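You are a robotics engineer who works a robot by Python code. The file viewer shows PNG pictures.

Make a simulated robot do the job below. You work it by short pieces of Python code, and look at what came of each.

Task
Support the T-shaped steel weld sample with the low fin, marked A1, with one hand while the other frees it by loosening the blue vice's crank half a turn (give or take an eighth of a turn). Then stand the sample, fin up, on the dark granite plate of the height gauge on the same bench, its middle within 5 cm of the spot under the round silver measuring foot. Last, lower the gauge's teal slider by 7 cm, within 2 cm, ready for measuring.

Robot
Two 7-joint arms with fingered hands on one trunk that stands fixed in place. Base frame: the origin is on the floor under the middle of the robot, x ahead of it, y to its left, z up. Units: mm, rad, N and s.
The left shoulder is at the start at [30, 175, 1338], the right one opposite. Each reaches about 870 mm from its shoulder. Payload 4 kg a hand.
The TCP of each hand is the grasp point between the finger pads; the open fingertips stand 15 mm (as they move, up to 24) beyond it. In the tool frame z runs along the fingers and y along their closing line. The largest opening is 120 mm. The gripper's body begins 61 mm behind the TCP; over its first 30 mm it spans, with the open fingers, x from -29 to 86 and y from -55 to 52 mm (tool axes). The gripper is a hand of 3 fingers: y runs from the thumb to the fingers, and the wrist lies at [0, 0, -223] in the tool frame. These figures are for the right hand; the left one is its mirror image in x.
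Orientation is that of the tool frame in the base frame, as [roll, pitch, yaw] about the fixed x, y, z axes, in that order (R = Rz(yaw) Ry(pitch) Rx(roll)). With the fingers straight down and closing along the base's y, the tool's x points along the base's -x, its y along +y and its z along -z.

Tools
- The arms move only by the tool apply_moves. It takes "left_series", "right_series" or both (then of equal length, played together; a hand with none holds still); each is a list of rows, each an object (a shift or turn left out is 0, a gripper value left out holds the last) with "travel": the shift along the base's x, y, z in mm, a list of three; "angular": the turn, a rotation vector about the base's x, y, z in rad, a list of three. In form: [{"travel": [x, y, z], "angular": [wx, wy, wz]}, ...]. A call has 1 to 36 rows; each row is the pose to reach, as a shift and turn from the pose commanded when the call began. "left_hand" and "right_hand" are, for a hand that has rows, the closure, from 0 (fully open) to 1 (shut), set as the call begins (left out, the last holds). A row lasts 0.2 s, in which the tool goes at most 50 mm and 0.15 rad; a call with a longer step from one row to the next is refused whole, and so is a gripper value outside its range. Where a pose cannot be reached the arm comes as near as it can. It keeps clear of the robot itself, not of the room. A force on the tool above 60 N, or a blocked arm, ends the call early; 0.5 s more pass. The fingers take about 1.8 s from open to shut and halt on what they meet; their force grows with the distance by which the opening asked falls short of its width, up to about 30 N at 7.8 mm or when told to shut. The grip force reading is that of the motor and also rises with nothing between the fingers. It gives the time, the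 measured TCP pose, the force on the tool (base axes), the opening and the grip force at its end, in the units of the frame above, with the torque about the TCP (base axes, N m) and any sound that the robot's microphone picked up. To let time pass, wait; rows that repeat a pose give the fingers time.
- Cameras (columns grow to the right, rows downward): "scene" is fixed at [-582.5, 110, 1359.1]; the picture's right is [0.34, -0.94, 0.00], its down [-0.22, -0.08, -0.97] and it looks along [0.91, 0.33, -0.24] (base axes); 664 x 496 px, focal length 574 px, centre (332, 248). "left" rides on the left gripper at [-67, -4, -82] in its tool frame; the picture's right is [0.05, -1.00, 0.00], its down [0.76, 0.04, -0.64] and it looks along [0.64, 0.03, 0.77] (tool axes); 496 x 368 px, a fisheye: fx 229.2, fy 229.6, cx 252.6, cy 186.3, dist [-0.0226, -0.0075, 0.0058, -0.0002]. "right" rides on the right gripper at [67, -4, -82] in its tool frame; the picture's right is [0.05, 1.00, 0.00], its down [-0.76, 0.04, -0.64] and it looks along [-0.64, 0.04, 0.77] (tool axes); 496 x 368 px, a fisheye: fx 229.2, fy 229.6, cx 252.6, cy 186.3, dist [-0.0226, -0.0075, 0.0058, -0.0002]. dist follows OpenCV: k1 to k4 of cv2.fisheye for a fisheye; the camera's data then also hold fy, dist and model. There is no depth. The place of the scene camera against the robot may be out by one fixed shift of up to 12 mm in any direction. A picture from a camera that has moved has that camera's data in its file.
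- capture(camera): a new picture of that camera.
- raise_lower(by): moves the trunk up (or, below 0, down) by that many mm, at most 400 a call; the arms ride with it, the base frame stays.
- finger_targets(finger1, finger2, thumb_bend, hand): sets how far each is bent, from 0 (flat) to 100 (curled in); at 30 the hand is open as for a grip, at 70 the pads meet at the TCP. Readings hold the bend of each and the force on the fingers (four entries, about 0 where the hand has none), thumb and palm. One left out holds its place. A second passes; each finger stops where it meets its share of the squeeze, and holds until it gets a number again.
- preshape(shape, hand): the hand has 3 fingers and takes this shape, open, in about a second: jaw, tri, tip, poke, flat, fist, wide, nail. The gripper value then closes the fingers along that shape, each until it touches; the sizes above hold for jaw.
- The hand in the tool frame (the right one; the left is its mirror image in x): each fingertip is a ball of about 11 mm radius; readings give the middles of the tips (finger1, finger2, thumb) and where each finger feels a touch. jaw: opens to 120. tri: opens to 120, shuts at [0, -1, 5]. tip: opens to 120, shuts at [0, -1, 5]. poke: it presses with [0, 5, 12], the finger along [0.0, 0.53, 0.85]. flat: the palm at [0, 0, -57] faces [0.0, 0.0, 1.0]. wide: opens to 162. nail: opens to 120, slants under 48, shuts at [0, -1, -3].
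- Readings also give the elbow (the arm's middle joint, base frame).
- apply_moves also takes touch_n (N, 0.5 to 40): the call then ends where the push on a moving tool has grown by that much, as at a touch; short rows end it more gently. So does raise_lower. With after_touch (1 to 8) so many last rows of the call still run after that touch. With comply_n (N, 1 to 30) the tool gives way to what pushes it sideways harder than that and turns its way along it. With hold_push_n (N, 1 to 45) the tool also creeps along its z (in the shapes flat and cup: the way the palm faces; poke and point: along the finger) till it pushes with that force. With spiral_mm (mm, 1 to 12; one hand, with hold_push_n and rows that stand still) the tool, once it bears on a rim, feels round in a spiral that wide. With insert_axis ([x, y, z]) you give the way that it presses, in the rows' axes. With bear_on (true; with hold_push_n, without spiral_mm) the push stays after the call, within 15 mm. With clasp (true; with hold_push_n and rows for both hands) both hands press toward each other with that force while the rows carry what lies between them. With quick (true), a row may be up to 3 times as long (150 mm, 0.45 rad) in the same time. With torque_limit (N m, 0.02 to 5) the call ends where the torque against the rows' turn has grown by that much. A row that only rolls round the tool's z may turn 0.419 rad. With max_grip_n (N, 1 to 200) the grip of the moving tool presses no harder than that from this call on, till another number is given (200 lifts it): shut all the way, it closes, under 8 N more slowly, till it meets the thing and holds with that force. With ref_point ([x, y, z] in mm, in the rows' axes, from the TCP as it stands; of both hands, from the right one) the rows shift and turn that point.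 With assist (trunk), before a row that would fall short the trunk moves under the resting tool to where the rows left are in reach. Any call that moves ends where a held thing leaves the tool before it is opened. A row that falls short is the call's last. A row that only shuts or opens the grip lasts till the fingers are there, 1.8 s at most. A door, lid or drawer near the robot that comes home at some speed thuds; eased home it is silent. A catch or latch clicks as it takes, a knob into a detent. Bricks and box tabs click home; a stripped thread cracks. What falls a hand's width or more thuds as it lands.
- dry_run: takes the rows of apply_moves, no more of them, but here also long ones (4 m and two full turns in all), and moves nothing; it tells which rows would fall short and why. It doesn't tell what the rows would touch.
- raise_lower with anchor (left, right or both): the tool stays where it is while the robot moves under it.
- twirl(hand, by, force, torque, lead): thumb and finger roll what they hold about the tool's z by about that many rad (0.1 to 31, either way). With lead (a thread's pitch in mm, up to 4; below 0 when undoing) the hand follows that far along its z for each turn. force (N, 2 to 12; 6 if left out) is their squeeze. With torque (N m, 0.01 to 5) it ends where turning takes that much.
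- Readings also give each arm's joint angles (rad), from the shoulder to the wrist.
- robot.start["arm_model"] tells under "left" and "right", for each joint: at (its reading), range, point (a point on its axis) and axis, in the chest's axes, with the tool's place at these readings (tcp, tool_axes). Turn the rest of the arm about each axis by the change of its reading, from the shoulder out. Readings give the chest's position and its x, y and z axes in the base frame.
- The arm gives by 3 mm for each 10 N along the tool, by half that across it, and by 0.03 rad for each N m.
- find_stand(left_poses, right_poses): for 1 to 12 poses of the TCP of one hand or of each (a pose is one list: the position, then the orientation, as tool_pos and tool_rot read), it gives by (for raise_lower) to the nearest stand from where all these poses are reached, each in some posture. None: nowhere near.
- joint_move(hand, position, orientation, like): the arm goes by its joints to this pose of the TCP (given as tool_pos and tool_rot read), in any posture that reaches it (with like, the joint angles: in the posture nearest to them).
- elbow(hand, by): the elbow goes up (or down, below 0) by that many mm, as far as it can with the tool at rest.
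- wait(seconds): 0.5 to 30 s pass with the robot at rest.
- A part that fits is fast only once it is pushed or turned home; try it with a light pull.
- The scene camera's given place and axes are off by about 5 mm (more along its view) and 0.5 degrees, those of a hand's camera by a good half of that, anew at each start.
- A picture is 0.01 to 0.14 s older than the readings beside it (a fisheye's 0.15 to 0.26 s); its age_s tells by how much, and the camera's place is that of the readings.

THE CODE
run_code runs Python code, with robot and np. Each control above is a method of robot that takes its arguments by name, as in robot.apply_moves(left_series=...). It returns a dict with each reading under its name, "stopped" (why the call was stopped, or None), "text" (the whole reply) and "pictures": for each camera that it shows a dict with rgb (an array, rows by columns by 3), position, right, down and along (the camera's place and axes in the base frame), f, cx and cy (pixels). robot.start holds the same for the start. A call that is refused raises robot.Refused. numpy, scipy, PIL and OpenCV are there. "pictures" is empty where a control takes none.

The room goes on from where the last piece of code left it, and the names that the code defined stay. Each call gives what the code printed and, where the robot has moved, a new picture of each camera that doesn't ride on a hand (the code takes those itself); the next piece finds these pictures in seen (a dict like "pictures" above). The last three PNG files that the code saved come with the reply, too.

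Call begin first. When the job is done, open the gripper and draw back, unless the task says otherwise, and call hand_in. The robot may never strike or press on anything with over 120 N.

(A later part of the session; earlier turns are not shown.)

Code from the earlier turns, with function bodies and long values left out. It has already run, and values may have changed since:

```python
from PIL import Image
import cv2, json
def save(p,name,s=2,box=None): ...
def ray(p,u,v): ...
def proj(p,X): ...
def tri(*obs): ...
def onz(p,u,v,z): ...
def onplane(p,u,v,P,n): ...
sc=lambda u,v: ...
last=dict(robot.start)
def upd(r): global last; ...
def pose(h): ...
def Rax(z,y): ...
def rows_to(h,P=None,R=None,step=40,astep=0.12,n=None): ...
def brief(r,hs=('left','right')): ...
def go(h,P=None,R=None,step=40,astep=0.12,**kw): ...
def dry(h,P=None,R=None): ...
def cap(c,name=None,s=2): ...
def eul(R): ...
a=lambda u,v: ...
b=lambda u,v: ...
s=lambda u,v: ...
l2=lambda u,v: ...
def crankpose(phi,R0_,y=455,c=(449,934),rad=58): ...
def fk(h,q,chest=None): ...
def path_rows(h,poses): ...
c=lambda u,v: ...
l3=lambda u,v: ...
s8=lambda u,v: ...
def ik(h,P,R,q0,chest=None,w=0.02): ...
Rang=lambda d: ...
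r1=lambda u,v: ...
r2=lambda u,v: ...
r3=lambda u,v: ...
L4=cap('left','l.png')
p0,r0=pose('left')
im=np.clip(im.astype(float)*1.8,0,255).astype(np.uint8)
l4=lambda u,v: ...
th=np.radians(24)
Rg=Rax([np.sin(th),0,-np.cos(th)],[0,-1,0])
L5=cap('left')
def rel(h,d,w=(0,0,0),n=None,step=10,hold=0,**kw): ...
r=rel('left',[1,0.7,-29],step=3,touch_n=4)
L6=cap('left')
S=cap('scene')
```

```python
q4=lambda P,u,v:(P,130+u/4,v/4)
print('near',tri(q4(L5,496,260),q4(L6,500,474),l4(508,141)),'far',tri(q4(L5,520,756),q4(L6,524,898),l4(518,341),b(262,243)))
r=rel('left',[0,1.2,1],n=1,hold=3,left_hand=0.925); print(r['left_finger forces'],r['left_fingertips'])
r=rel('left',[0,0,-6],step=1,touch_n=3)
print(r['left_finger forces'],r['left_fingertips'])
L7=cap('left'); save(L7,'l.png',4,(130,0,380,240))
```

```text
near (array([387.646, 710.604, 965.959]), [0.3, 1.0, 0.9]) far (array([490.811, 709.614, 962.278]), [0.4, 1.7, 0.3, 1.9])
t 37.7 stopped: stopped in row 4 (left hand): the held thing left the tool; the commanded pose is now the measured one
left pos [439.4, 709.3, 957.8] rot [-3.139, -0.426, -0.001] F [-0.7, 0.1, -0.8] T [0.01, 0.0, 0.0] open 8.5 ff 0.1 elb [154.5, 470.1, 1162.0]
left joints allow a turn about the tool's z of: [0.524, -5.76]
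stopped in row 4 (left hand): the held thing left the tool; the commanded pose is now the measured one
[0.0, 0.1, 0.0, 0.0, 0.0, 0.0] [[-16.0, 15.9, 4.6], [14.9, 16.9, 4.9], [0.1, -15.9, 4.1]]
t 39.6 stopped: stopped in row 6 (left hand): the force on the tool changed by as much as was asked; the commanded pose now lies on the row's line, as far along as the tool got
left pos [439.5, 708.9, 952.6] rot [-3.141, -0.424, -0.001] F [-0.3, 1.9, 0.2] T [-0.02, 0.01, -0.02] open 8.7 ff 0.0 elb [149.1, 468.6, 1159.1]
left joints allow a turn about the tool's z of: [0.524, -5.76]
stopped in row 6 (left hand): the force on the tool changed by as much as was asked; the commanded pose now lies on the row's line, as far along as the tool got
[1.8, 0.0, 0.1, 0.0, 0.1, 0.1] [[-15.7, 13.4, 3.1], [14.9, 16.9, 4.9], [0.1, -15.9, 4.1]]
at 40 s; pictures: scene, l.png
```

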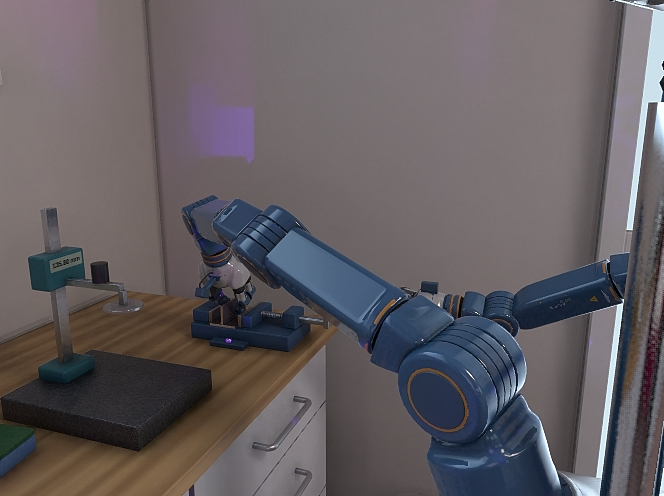

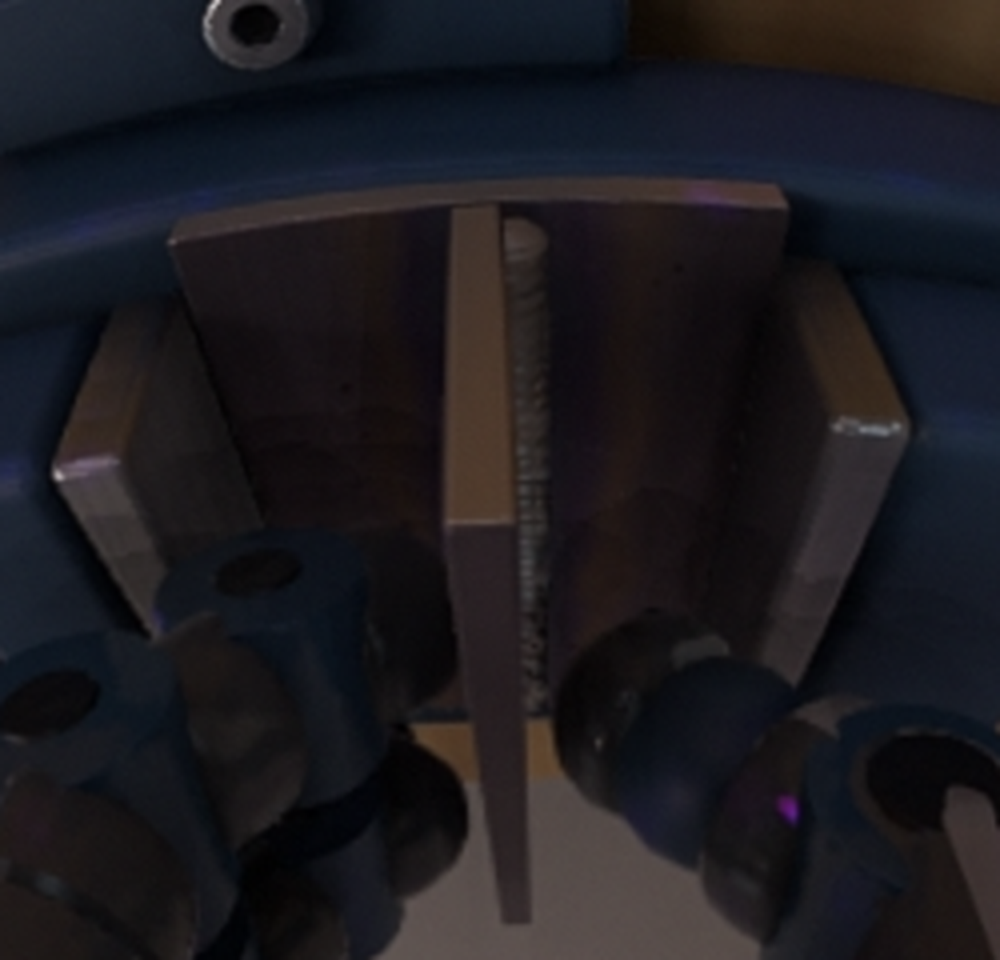

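```python
r=rel('left',[0,-0.5,0.8],n=1,hold=1)
r=upd(robot.apply_moves(left_series=[{'travel':[0,0,0]}]*6,left_hand=1.0)); brief(r,('left',))
print(r['text'])
L8=cap('left'); save(L8,'l.png',4,(130,0,380,240))
```

```text
t 40.5 stopped: None
left pos [439.2, 709.5, 955.6] rot [-3.139, -0.426, -0.003] F [1.1, 2.4, 1.3] T [-0.05, 0.0, -0.01] open 8.1 ff 0.1 elb [151.6, 468.5, 1159.3]
left joints allow a turn about the tool's z of: [0.524, -5.76]
t 42.7 stopped: None
left pos [438.4, 709.0, 953.1] rot [3.137, -0.425, -0.001] F [0.9, -1.7, -2.3] T [-0.08, -0.01, -0.06] open 1.8 ff 30.4 elb [151.6, 468.5, 1159.3]
left joints allow a turn about the tool's z of: [0.524, -5.76]
t: 42.7
left_tool_pos: [438.4, 709.0, 953.1]
left_tool_rot: [3.137, -0.425, -0.001]
left_ft_force: [0.9, -1.7, -2.3]
left_mean force: [0.15, -0.53, 0.33]
left_wrist_torque: [-0.08, -0.01, -0.06]
left_opening: 1.8
left_finger_force: 30.4
left_shape: jaw
left_bend: [67.0, 67.0, 69.0]
left_finger forces: [13.9, 14.2, 0.1, 0.1, 26.2, 0.1]
left_fingertips: [[-15.2, 9.6, 7.3], [14.7, 9.6, 6.7], [0.1, -11.3, 2.0]]
left_touch: [[-15.1, 1.2, 6.9], [15.1, 2.1, 7.3], [0.0, -3.2, 3.6]]
left_joint angles: [1.183, 0.846, 0.628, 0.665, -0.37, 1.185, -2.468]
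left_elbow: [151.6, 468.5, 1159.3]
right_tool_pos: [450.2, 379.2, 989.6]
right_tool_rot: [-0.408, 1.568, 1.16]
right_ft_force: [-0.6, -0.4, 1.0]
right_mean force: [0.07, 0.03, 0.1]
right_wrist_torque: [0.02, 0.0, 0.0]
right_opening: 120.2
right_finger_force: 0.1
right_shape: jaw
right_bend: [30.0, 30.0, 30.0]
right_finger forces: [0.1, 0.0, 0.0, 0.0, 0.0, 0.1]
right_fingertips: [[15.0, 69.8, 4.8], [-15.8, 70.6, 4.8], [-0.3, -71.3, 2.3]]
right_joint angles: [-0.202, 1.374, 0.642, 1.389, 1.508, 0.543, 1.974]
right_elbow: [351.7, -103.8, 1123.2]
left joints allow a turn about the tool's z of: [0.524, -5.76]
trunk travel left (down, up): [-120.0, 420.0]
chest position: [1.1, 1.0, 1058.2]
chest axes: [[1.0, 0.0, -0.0007], [0.0, 1.0, -0.0002], [0.0007, 0.0002, 1.0]]
at 43 s; pictures: scene, l.png
```

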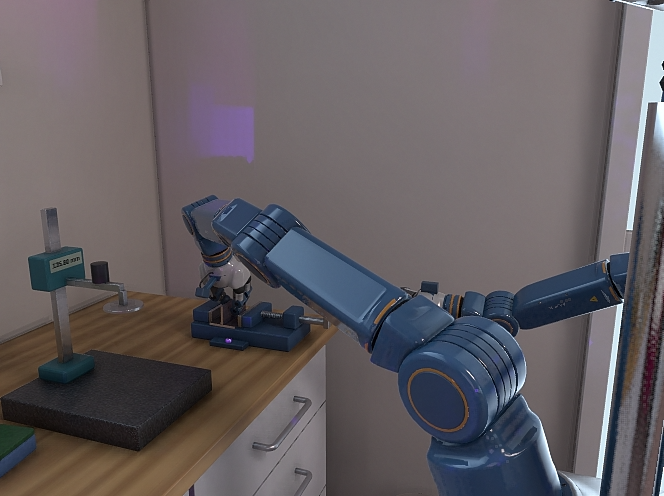

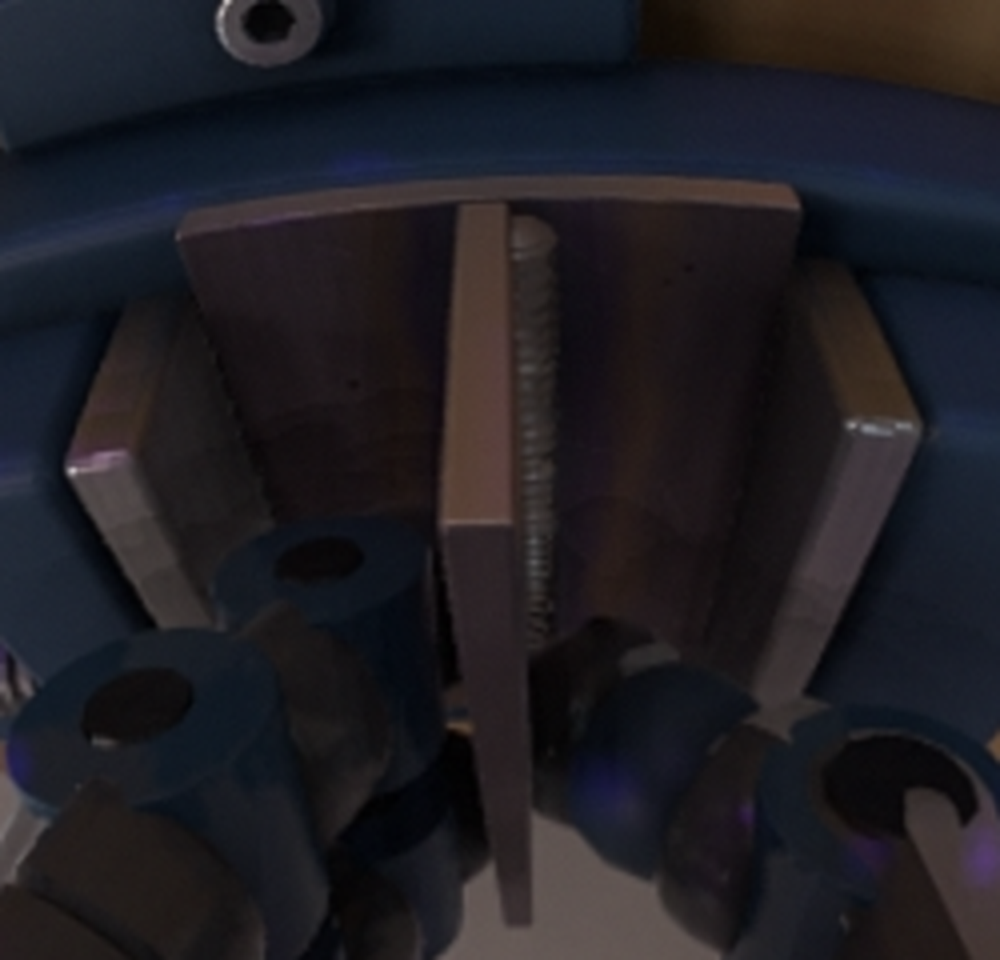

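```python
r=rel('right',[0,0,0],n=1,hold=2,right_hand=0.5); print(r['right_fingertips'])
go('right',[451.5,456,988],Rang(180),step=8,touch_n=5)
R5=cap('right'); save(R5,'r.png',2)
poses=[crankpose(f,Rang(180),y=456,c=(450,933),rad=55) for f in np.linspace(0,np.pi*1.1,12)]
print(robot.dry_run(right_series=path_rows('right',poses))['text'])
```

```text
t 45.4 stopped: None
right pos [449.5, 379.0, 990.2] rot [-0.448, 1.57, 1.118] F [0.4, -0.5, 0.1] T [0.03, 0.02, 0.01] open 59.8 ff 0.0 elb [353.1, -107.2, 1120.7]
right joints allow a turn about the tool's z of: [1.047, -6.283]
[[14.5, 39.9, 4.3], [-14.9, 40.6, 3.7], [0.1, -41.8, 2.2]]
t 49.0 stopped: None
right pos [450.3, 455.9, 987.4] rot [-0.275, 1.57, 1.291] F [0.1, 0.4, 0.5] T [0.0, -0.01, -0.02] open 59.7 ff 0.1 elb [328.4, -23.2, 1099.6]
right joints allow a turn about the tool's z of: [0.698, -6.283]
right hand would fall short: row 12 (row 12: joint 7 at its end (1 is at the shoulder); short by 6.0 mm and 2.007 rad; another posture of the arm reaches the last pose; with assist the robot looks for a place from which the rows are in reach)
right fingertips at the last pose, as now bent (base frame): [[501.0, 460.0, 908.0], [511.0, 460.0, 880.0], [428.0, 460.0, 869.0]]
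at 49 s; pictures: scene, r.png
```

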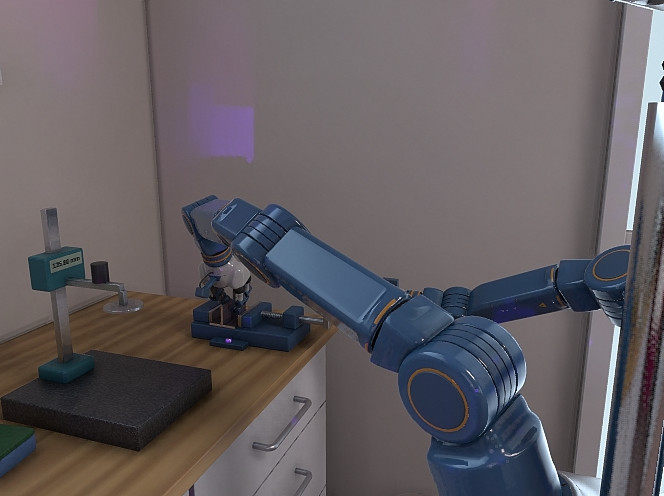

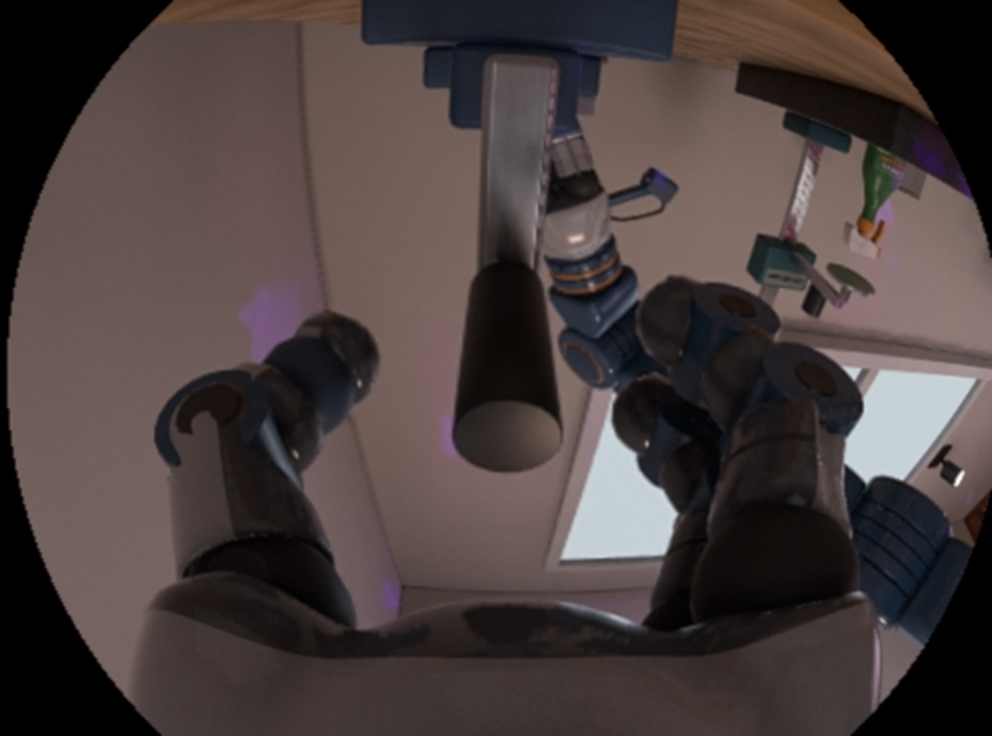

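```python
r=rel('right',[0,0,0],n=1,hold=8,right_hand=1.0)
for k in ('right_finger forces','right_fingertips','right_touch','right_mean force','left_mean force','left_finger forces'): print(k,r.get(k))
R6=cap('right'); save(R6,'r.png',2)
```

```text
t 53.2 stopped: None
right pos [451.1, 457.2, 986.6] rot [-1.763, 1.566, -0.196] F [1.8, 3.3, -0.2] T [0.18, -0.01, -0.38] open 0.0 ff 30.2 elb [327.4, -25.7, 1098.9]
right joints allow a turn about the tool's z of: [0.698, -6.283]
right_finger forces [19.9, 7.5, 0.0, 0.1, 18.9, 0.0]
right_fingertips [[24.1, 2.1, 2.8], [-19.6, -7.5, -0.9], [-0.4, -6.9, -2.1]]
right_touch [[12.2, 14.7, -21.0], [-9.0, 11.6, -21.4], [-0.5, 1.7, -1.7]]
right_mean force [1.02, 1.45, -0.08]
left_mean force [-0.29, -3.29, -1.73]
left_finger forces [14.9, 14.8, 0.0, 0.1, 26.0, 0.0]
at 53 s; pictures: scene, r.png
```

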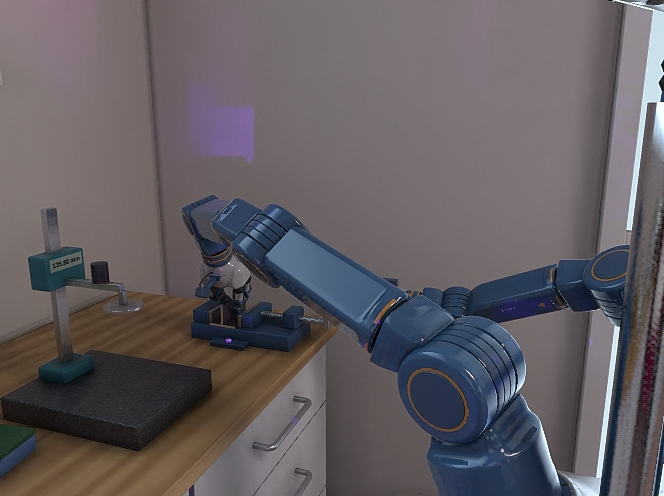

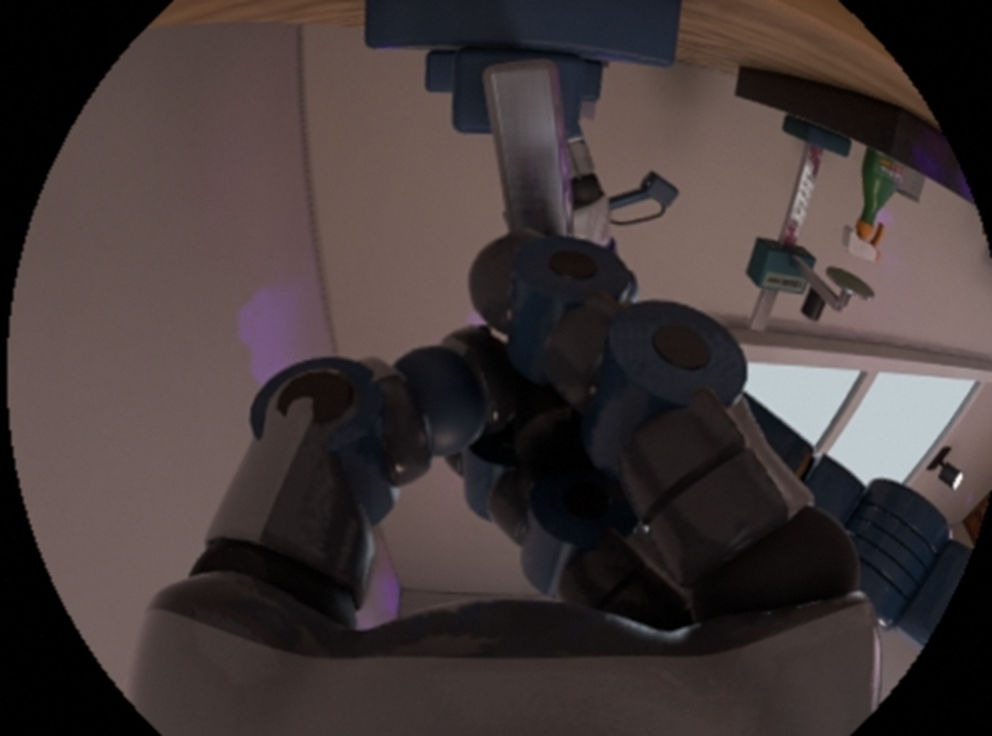

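```python
C=np.array([450.,456,933])
def crank(deg,n=None,**kw):
    p0,r0=pose('right'); a_=np.radians(deg); n=n or int(np.ceil(abs(a_)/0.07))
    rows=[{'travel':[0,-0.6*a_*(i+1)/n,0],'angular':[0,-a_*(i+1)/n,0]} for i in range(n)]
    rows+=rows[-1:]*2
    ref=C-p0; ref[1]=0
    r=upd(robot.apply_moves(right_series=rows,ref_point=ref.tolist(),**kw)); brief(r)
    for k in ('right_finger forces','right_fingertips','right_touch','right_mean force','left_mean force','left_finger forces','right_joint angles'): print(k,r.get(k))
    return r
r=crank(35,touch_n=25)
R7=cap('right'); save(R7,'r.png',2)
L9=cap('left'); save(L9,'l.png',2)
```

```text
t 55.6 stopped: None
left pos [438.6, 709.1, 953.2] rot [3.137, -0.425, -0.001] F [1.0, -2.4, -1.8] T [-0.12, 0.04, -0.06] open 1.5 ff 29.6 elb [151.6, 468.5, 1159.3]
right pos [422.6, 453.9, 979.9] rot [-1.564, 0.962, 0.004] F [2.6, 0.8, -0.1] T [0.03, -0.07, 0.02] open 0.0 ff 30.0 elb [332.4, -46.9, 1090.8]
right joints allow a turn about the tool's z of: [1.571, -6.283]
right_finger forces [0.1, 0.0, 0.1, 0.0, 2.0, 0.0]
right_fingertips [[19.4, -10.3, -3.8], [-19.4, -10.3, -4.0], [-0.4, -0.7, -4.4]]
right_touch [None, None, [-0.2, 0.8, -7.5]]
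right_mean force [2.66, -0.92, 0.07]
left_mean force [0.52, -1.68, -1.86]
left_finger forces [14.6, 14.3, 0.0, 0.0, 26.6, 0.1]
right_joint angles [-0.342, 1.534, 0.721, 1.194, 1.506, 0.449, 1.344]
at 56 s; pictures: scene, r.png, l.png
```

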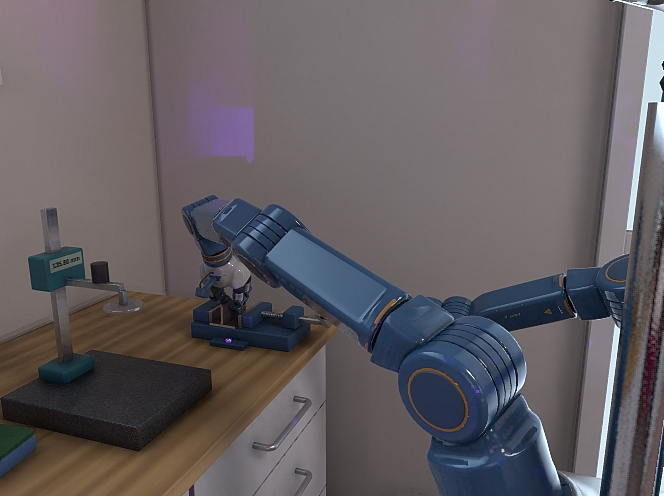

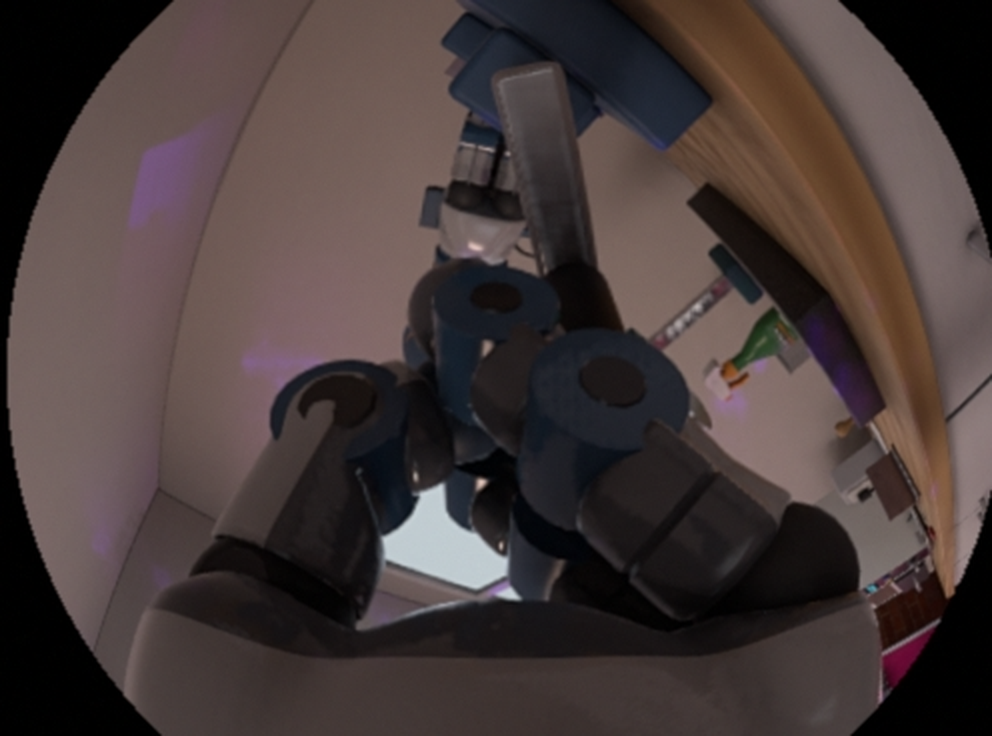

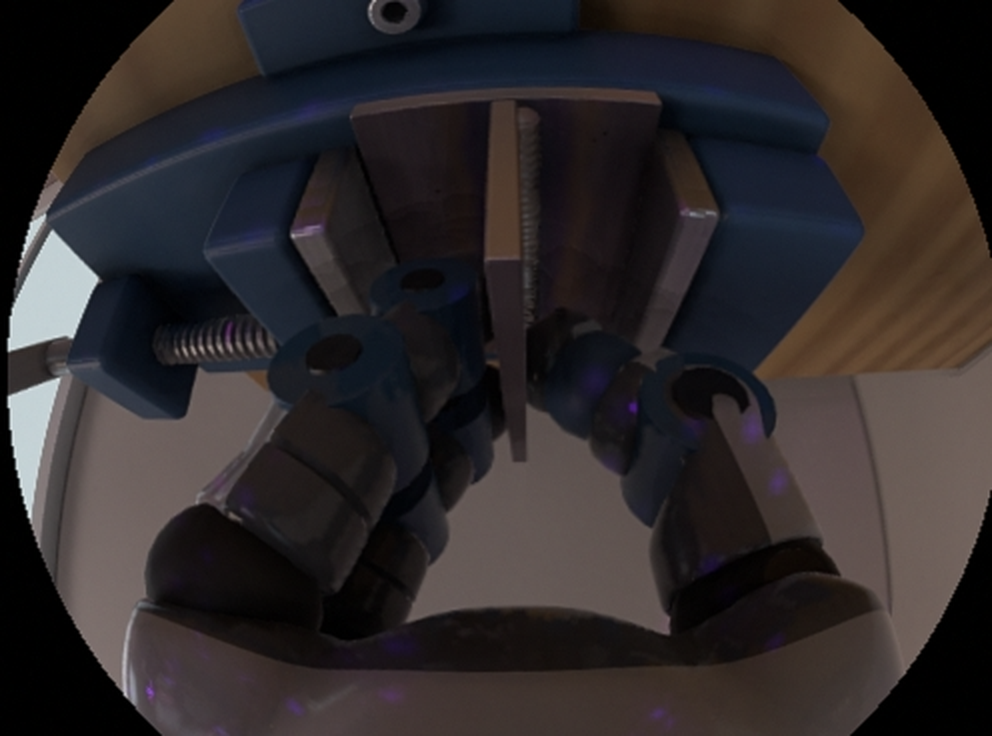

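```python
def armang(P,p1,p2,yy=487):
    A=onplane(P,p1[0]/2,p1[1]/2,[0,yy,0],[0,1,0]);B=onplane(P,p2[0]/2,p2[1]/2,[0,yy,0],[0,1,0])
    d=B-A; return A,B,np.degrees(np.arctan2(-d[0],d[2]))
print('start',armang(R5,(521,60),(510,255)))
print('now',armang(R7,(527,70),(568,265)))
r=crank(60,touch_n=15)
R8=cap('right'); save(R8,'r.png',2)
L10=cap('left'); save(L10,'l.png',2)
```

```text
start (array([450.864, 487.   , 921.265]), array([450.33 , 487.   , 973.264]), np.float64(0.5889430435300134))
now (array([458.502, 487.   , 926.258]), array([416.32 , 487.   , 960.365]), np.float64(51.04203097308432))
t 59.5 stopped: None
left pos [438.3, 708.8, 953.3] rot [3.139, -0.425, -0.001] F [0.4, -1.3, -2.7] T [-0.13, 0.03, -0.08] open 1.5 ff 30.2 elb [148.6, 468.2, 1161.5]
right pos [393.8, 454.4, 933.2] rot [-1.571, -0.093, 0.0] F [1.7, -3.5, 1.8] T [-0.11, -0.07, 0.03] open 0.0 ff 29.9 elb [337.3, -45.4, 1063.1]
right joints allow a turn about the tool's z of: [2.967, -3.142]
right_finger forces [7.9, 0.0, 0.0, 0.1, 0.0, 0.0]
right_fingertips [[19.7, -8.5, -2.0], [-18.6, -8.0, -3.1], [0.4, -1.0, -3.3]]
right_touch [[10.9, 5.3, -15.1], None, None]
right_mean force [1.83, -2.32, 2.17]
left_mean force [-0.23, -1.86, -2.29]
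left_finger forces [14.9, 14.2, 0.0, 0.0, 27.1, 0.0]
right_joint angles [-0.307, 1.613, 0.735, 1.267, 1.642, 0.457, 0.049]
at 61 s; pictures: scene, r.png, l.png
```

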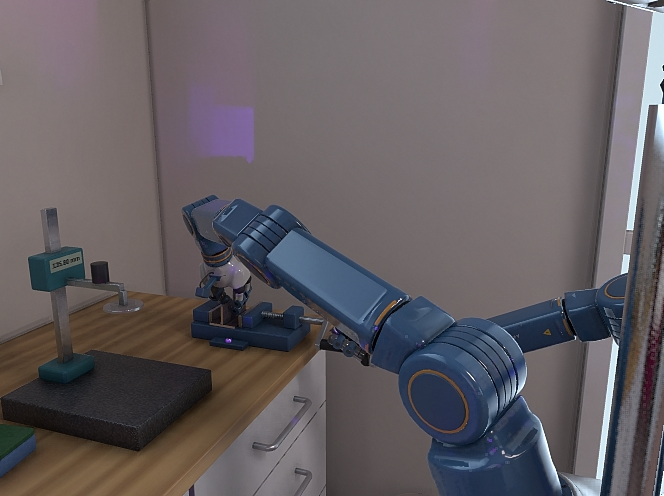

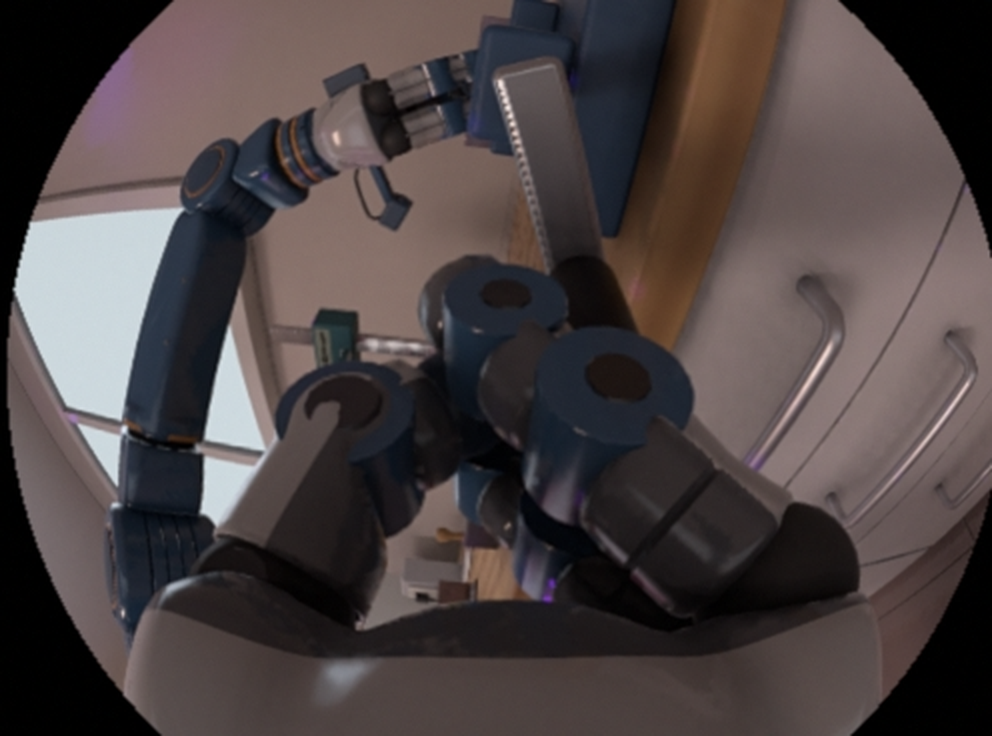

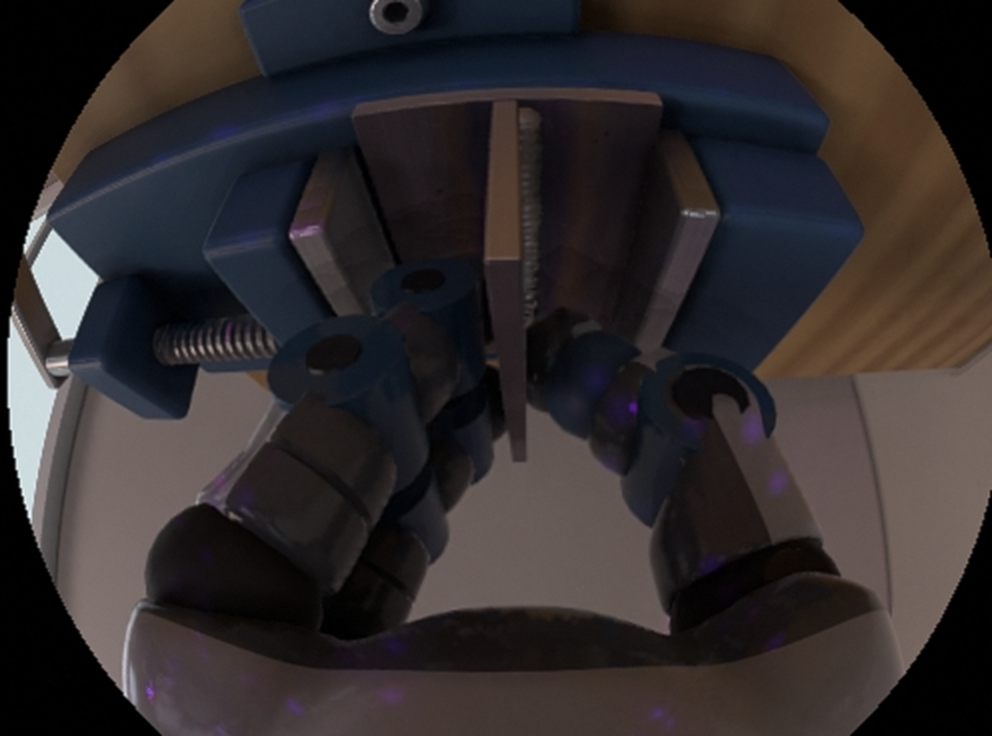

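```python
A=armang(R8,(528,68),(577,257)); print('now',A)
r=rel('right',[3,0,0],n=2,hold=2); print(r['right_finger forces'],r.get('right_touch'))
r=crank(180-A[2]-2,touch_n=15)
R9=cap('right'); save(R9,'r.png',2)
L11=cap('left'); save(L11,'l.png',2)
```

```text
now (array([457.909, 487.   , 935.668]), array([408.789, 487.   , 913.684]), np.float64(114.11113581182062))
t 64.0 stopped: stopped in row 2 (right hand): the held thing left the tool; the commanded pose is now the measured one
right pos [391.7, 454.2, 932.8] rot [-1.574, -0.093, 0.001] F [0.1, -1.3, 2.3] T [-0.09, -0.08, 0.02] open 0.0 ff 29.7 elb [339.1, -46.0, 1060.0]
right joints allow a turn about the tool's z of: [2.967, -3.142]
stopped in row 2 (right hand): the held thing left the tool; the commanded pose is now the measured one
[2.7, 0.0, 0.0, 0.0, 0.1, 0.1] [[12.2, 24.4, -17.2], None, None]
t 68.2 stopped: None
left pos [439.3, 707.1, 954.0] rot [3.136, -0.425, -0.001] F [-0.2, -0.1, 0.0] T [-0.08, 0.01, -0.04] open 1.6 ff 30.4 elb [149.6, 466.5, 1161.1]
right pos [423.5, 452.9, 883.0] rot [-1.566, -1.21, -0.007] F [-2.2, -2.4, 3.4] T [-0.04, -0.09, -0.11] open 0.0 ff 30.0 elb [326.8, -24.6, 1027.3]
right joints allow a turn about the tool's z of: [3.84, -2.269]
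right_finger forces [5.1, 0.0, 0.0, 0.1, 0.0, 0.1]
right_fingertips [[18.0, 1.6, 4.7], [-16.0, 4.8, 6.2], [0.2, -8.2, 3.5]]
right_touch [[13.3, 26.3, -17.0], None, None]
right_mean force [-3.1, -3.14, 3.47]
left_mean force [0.82, 0.54, -0.09]
left_finger forces [14.5, 12.6, 0.1, 0.1, 27.3, 0.0]
right_joint angles [-0.351, 1.719, 0.63, 1.042, 1.464, 0.576, -0.843]
at 70 s; pictures: scene, r.png, l.png
```

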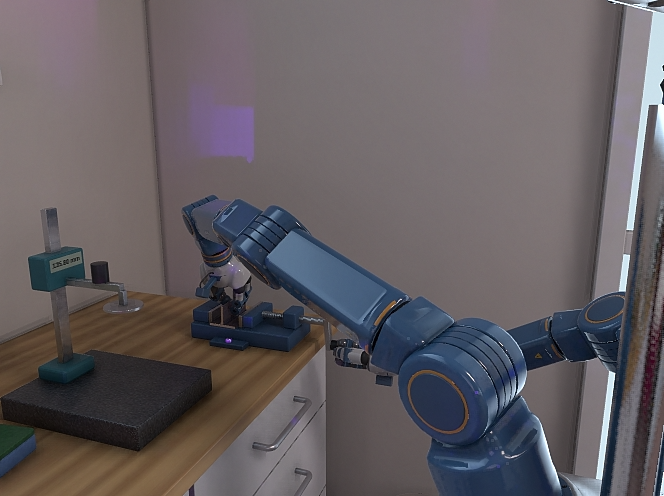

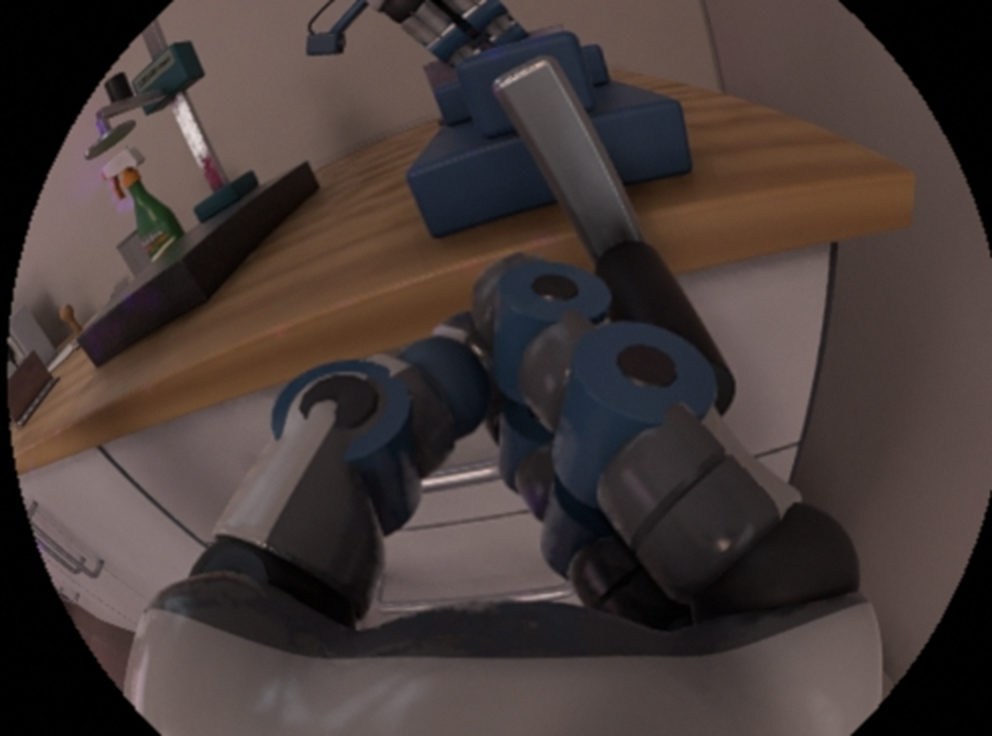

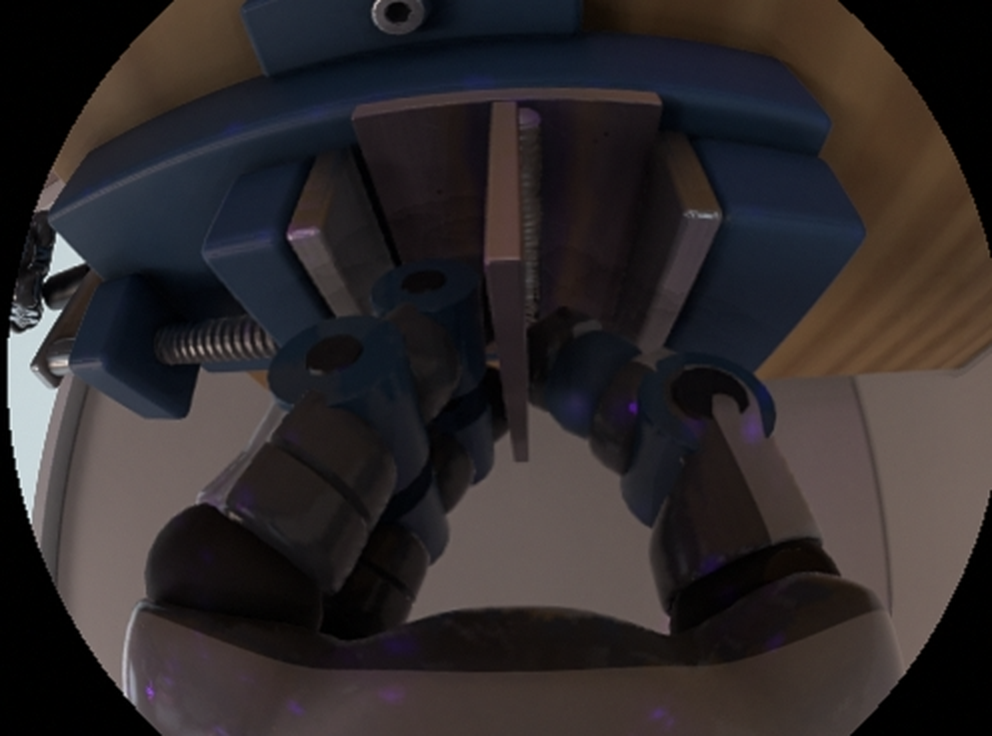

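```python
print(armang(R9,(522,70),(617,243),486))
p0,r0=pose('right'); ty=r0.as_matrix()[:,1]; print(ty)
r=rel('right',-ty*15,step=5,touch_n=5); print(r['right_finger forces'])
r=rel('right',[0,-100,0],step=12,touch_n=5); print(r['right_finger forces'])
R10=cap('right'); save(R10,'r.png',2)
```

```text
(array([446.999, 486.   , 940.856]), array([458.585, 486.   , 888.529]), np.float64(-167.51505509092723))
[ 0.936 -0.002 -0.353]
t 73.3 stopped: None
right pos [413.2, 454.4, 885.4] rot [-1.568, -1.207, -0.004] F [-0.4, 0.8, 0.0] T [0.0, -0.02, 0.01] open 0.0 ff 30.2 elb [329.2, -31.6, 1031.5]
right joints allow a turn about the tool's z of: [3.84, -2.094]
[0.0, 0.0, 0.1, 0.0, 0.0, 0.0]
t 78.1 stopped: None
right pos [411.4, 353.5, 885.3] rot [-1.568, -1.205, -0.004] F [0.2, 0.6, 0.2] T [0.0, 0.01, 0.0] open 0.0 ff 30.2 elb [359.4, -125.9, 1051.1]
right joints allow a turn about the tool's z of: [4.014, -3.665]
[0.0, 0.1, 0.1, 0.0, 0.0, 0.0]
at 79 s; pictures: scene, r.png
```

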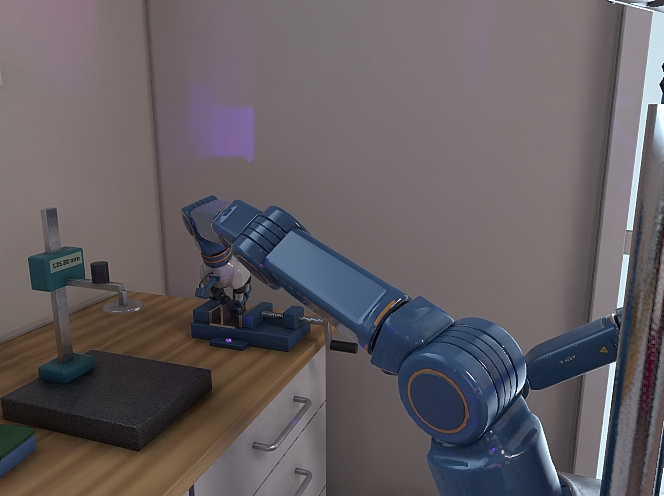

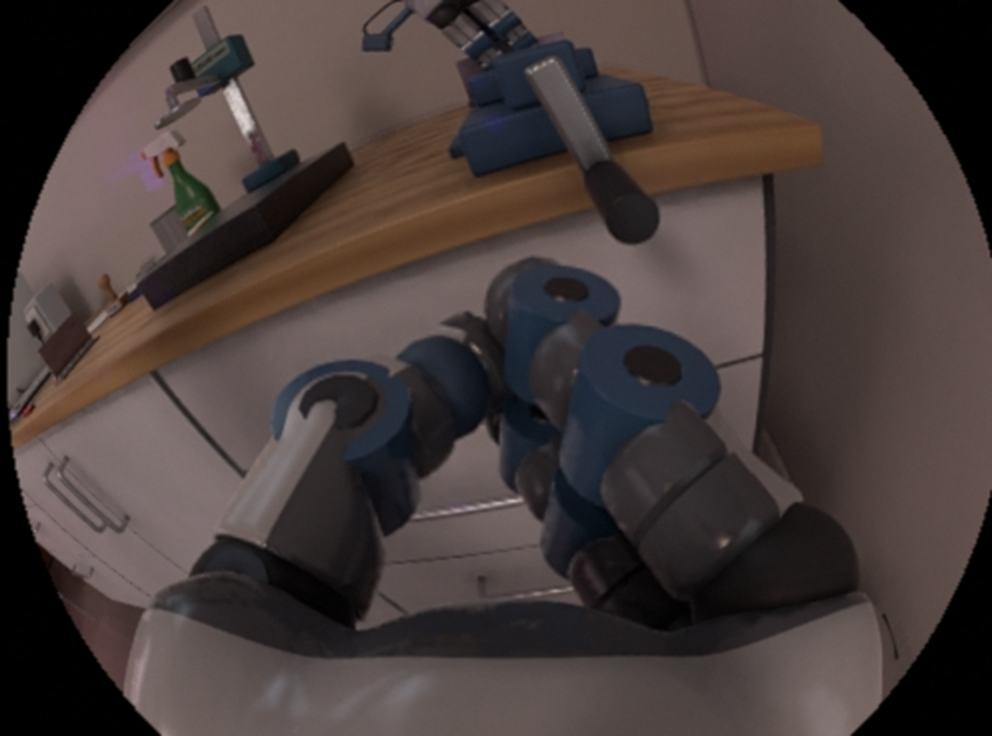

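```python
print(armang(R10,(541,64),(598,163),486))
r=rel('right',[0,-90,40],step=25,right_hand=0.0)
r=upd(robot.raise_lower(by=15,touch_n=12)); brief(r,('left',)); print(r['left_finger forces'],r['left_touch'])
L12=cap('left'); save(L12,'l.png',2)
```

```text
(array([446.327, 486.   , 941.236]), array([458.68 , 486.   , 887.784]), np.float64(-166.9866671551568))
t 82.4 stopped: None
right pos [412.3, 264.2, 925.3] rot [-1.57, -1.205, -0.003] F [0.4, -0.4, 0.5] T [-0.03, -0.02, -0.02] open 119.5 ff 0.1 elb [359.5, -209.2, 1103.4]
right joints allow a turn about the tool's z of: [4.014, -4.189]
t 84.0 stopped: None
left pos [438.6, 708.9, 966.8] rot [3.136, -0.422, -0.001] F [0.3, -3.1, -3.2] T [-0.12, -0.01, 0.01] open 1.4 ff 30.6 elb [152.6, 470.4, 1172.9]
[14.6, 13.5, 0.0, 0.1, 25.2, 0.1] [[-16.2, 2.1, 6.0], [14.7, 1.9, 6.8], [-0.3, -2.9, 3.3]]
at 84 s; pictures: scene, l.png
```

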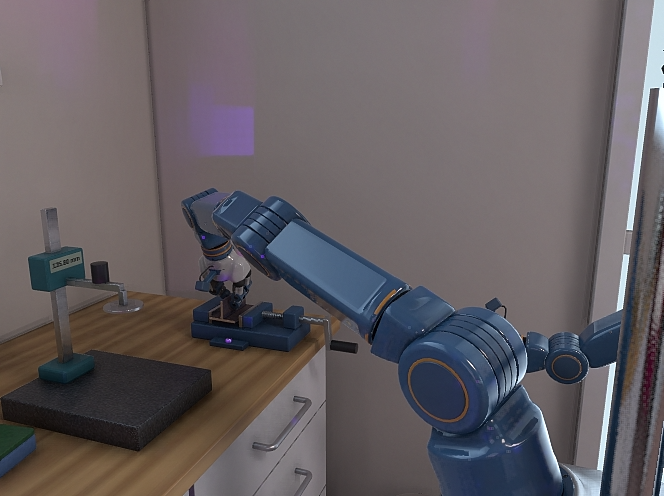

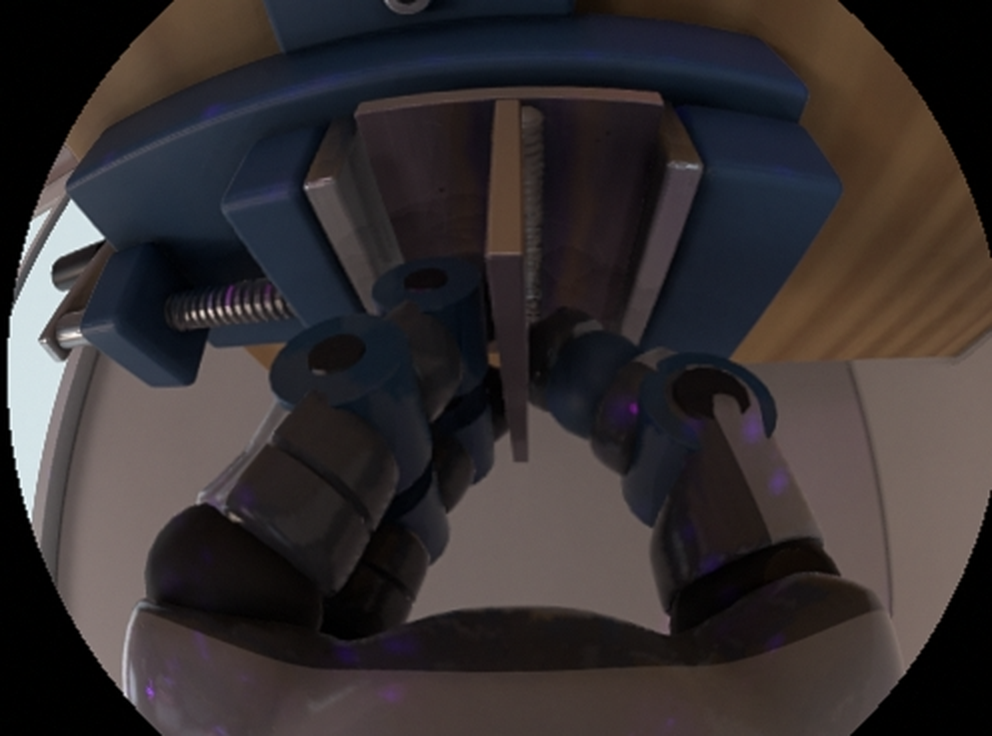

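```python
r=upd(robot.raise_lower(by=60,touch_n=12)); brief(r,('left',)); print(r['left_finger forces'],r['left_touch'])
r=upd(robot.wait(seconds=1)); print(r['left_mean force'],r['left_wrist_torque'],r['left_fingertips'],r['left_touch'],r['chest position'])
L13=cap('left'); save(L13,'l.png',2)
S=cap('scene'); save(S,'s.png',8,(180,220,300,350))
R11=cap('right'); save(R11,'r.png',2)
```

```text
t 88.5 stopped: None
left pos [438.3, 709.3, 1028.2] rot [3.139, -0.421, -0.001] F [0.7, 0.4, -3.5] T [0.01, 0.02, -0.01] open 1.1 ff 30.3 elb [152.7, 468.7, 1235.0]
[13.4, 13.8, 0.0, 0.0, 26.8, 0.0] [[-15.8, 1.6, 5.6], [15.3, 0.7, 5.4], [0.2, -3.1, 4.0]]
[-0.01, 0.08, -3.82] [0.0, -0.04, 0.01] [[-16.9, 9.2, 7.6], [15.4, 8.9, 7.8], [-0.9, -12.4, 3.2]] [[-15.1, 2.1, 6.1], [15.3, 2.2, 6.2], [-0.3, -3.4, 3.9]] [1.0, 1.3, 1131.0]
at 90 s; pictures: scene, l.png, s.png, r.png
```

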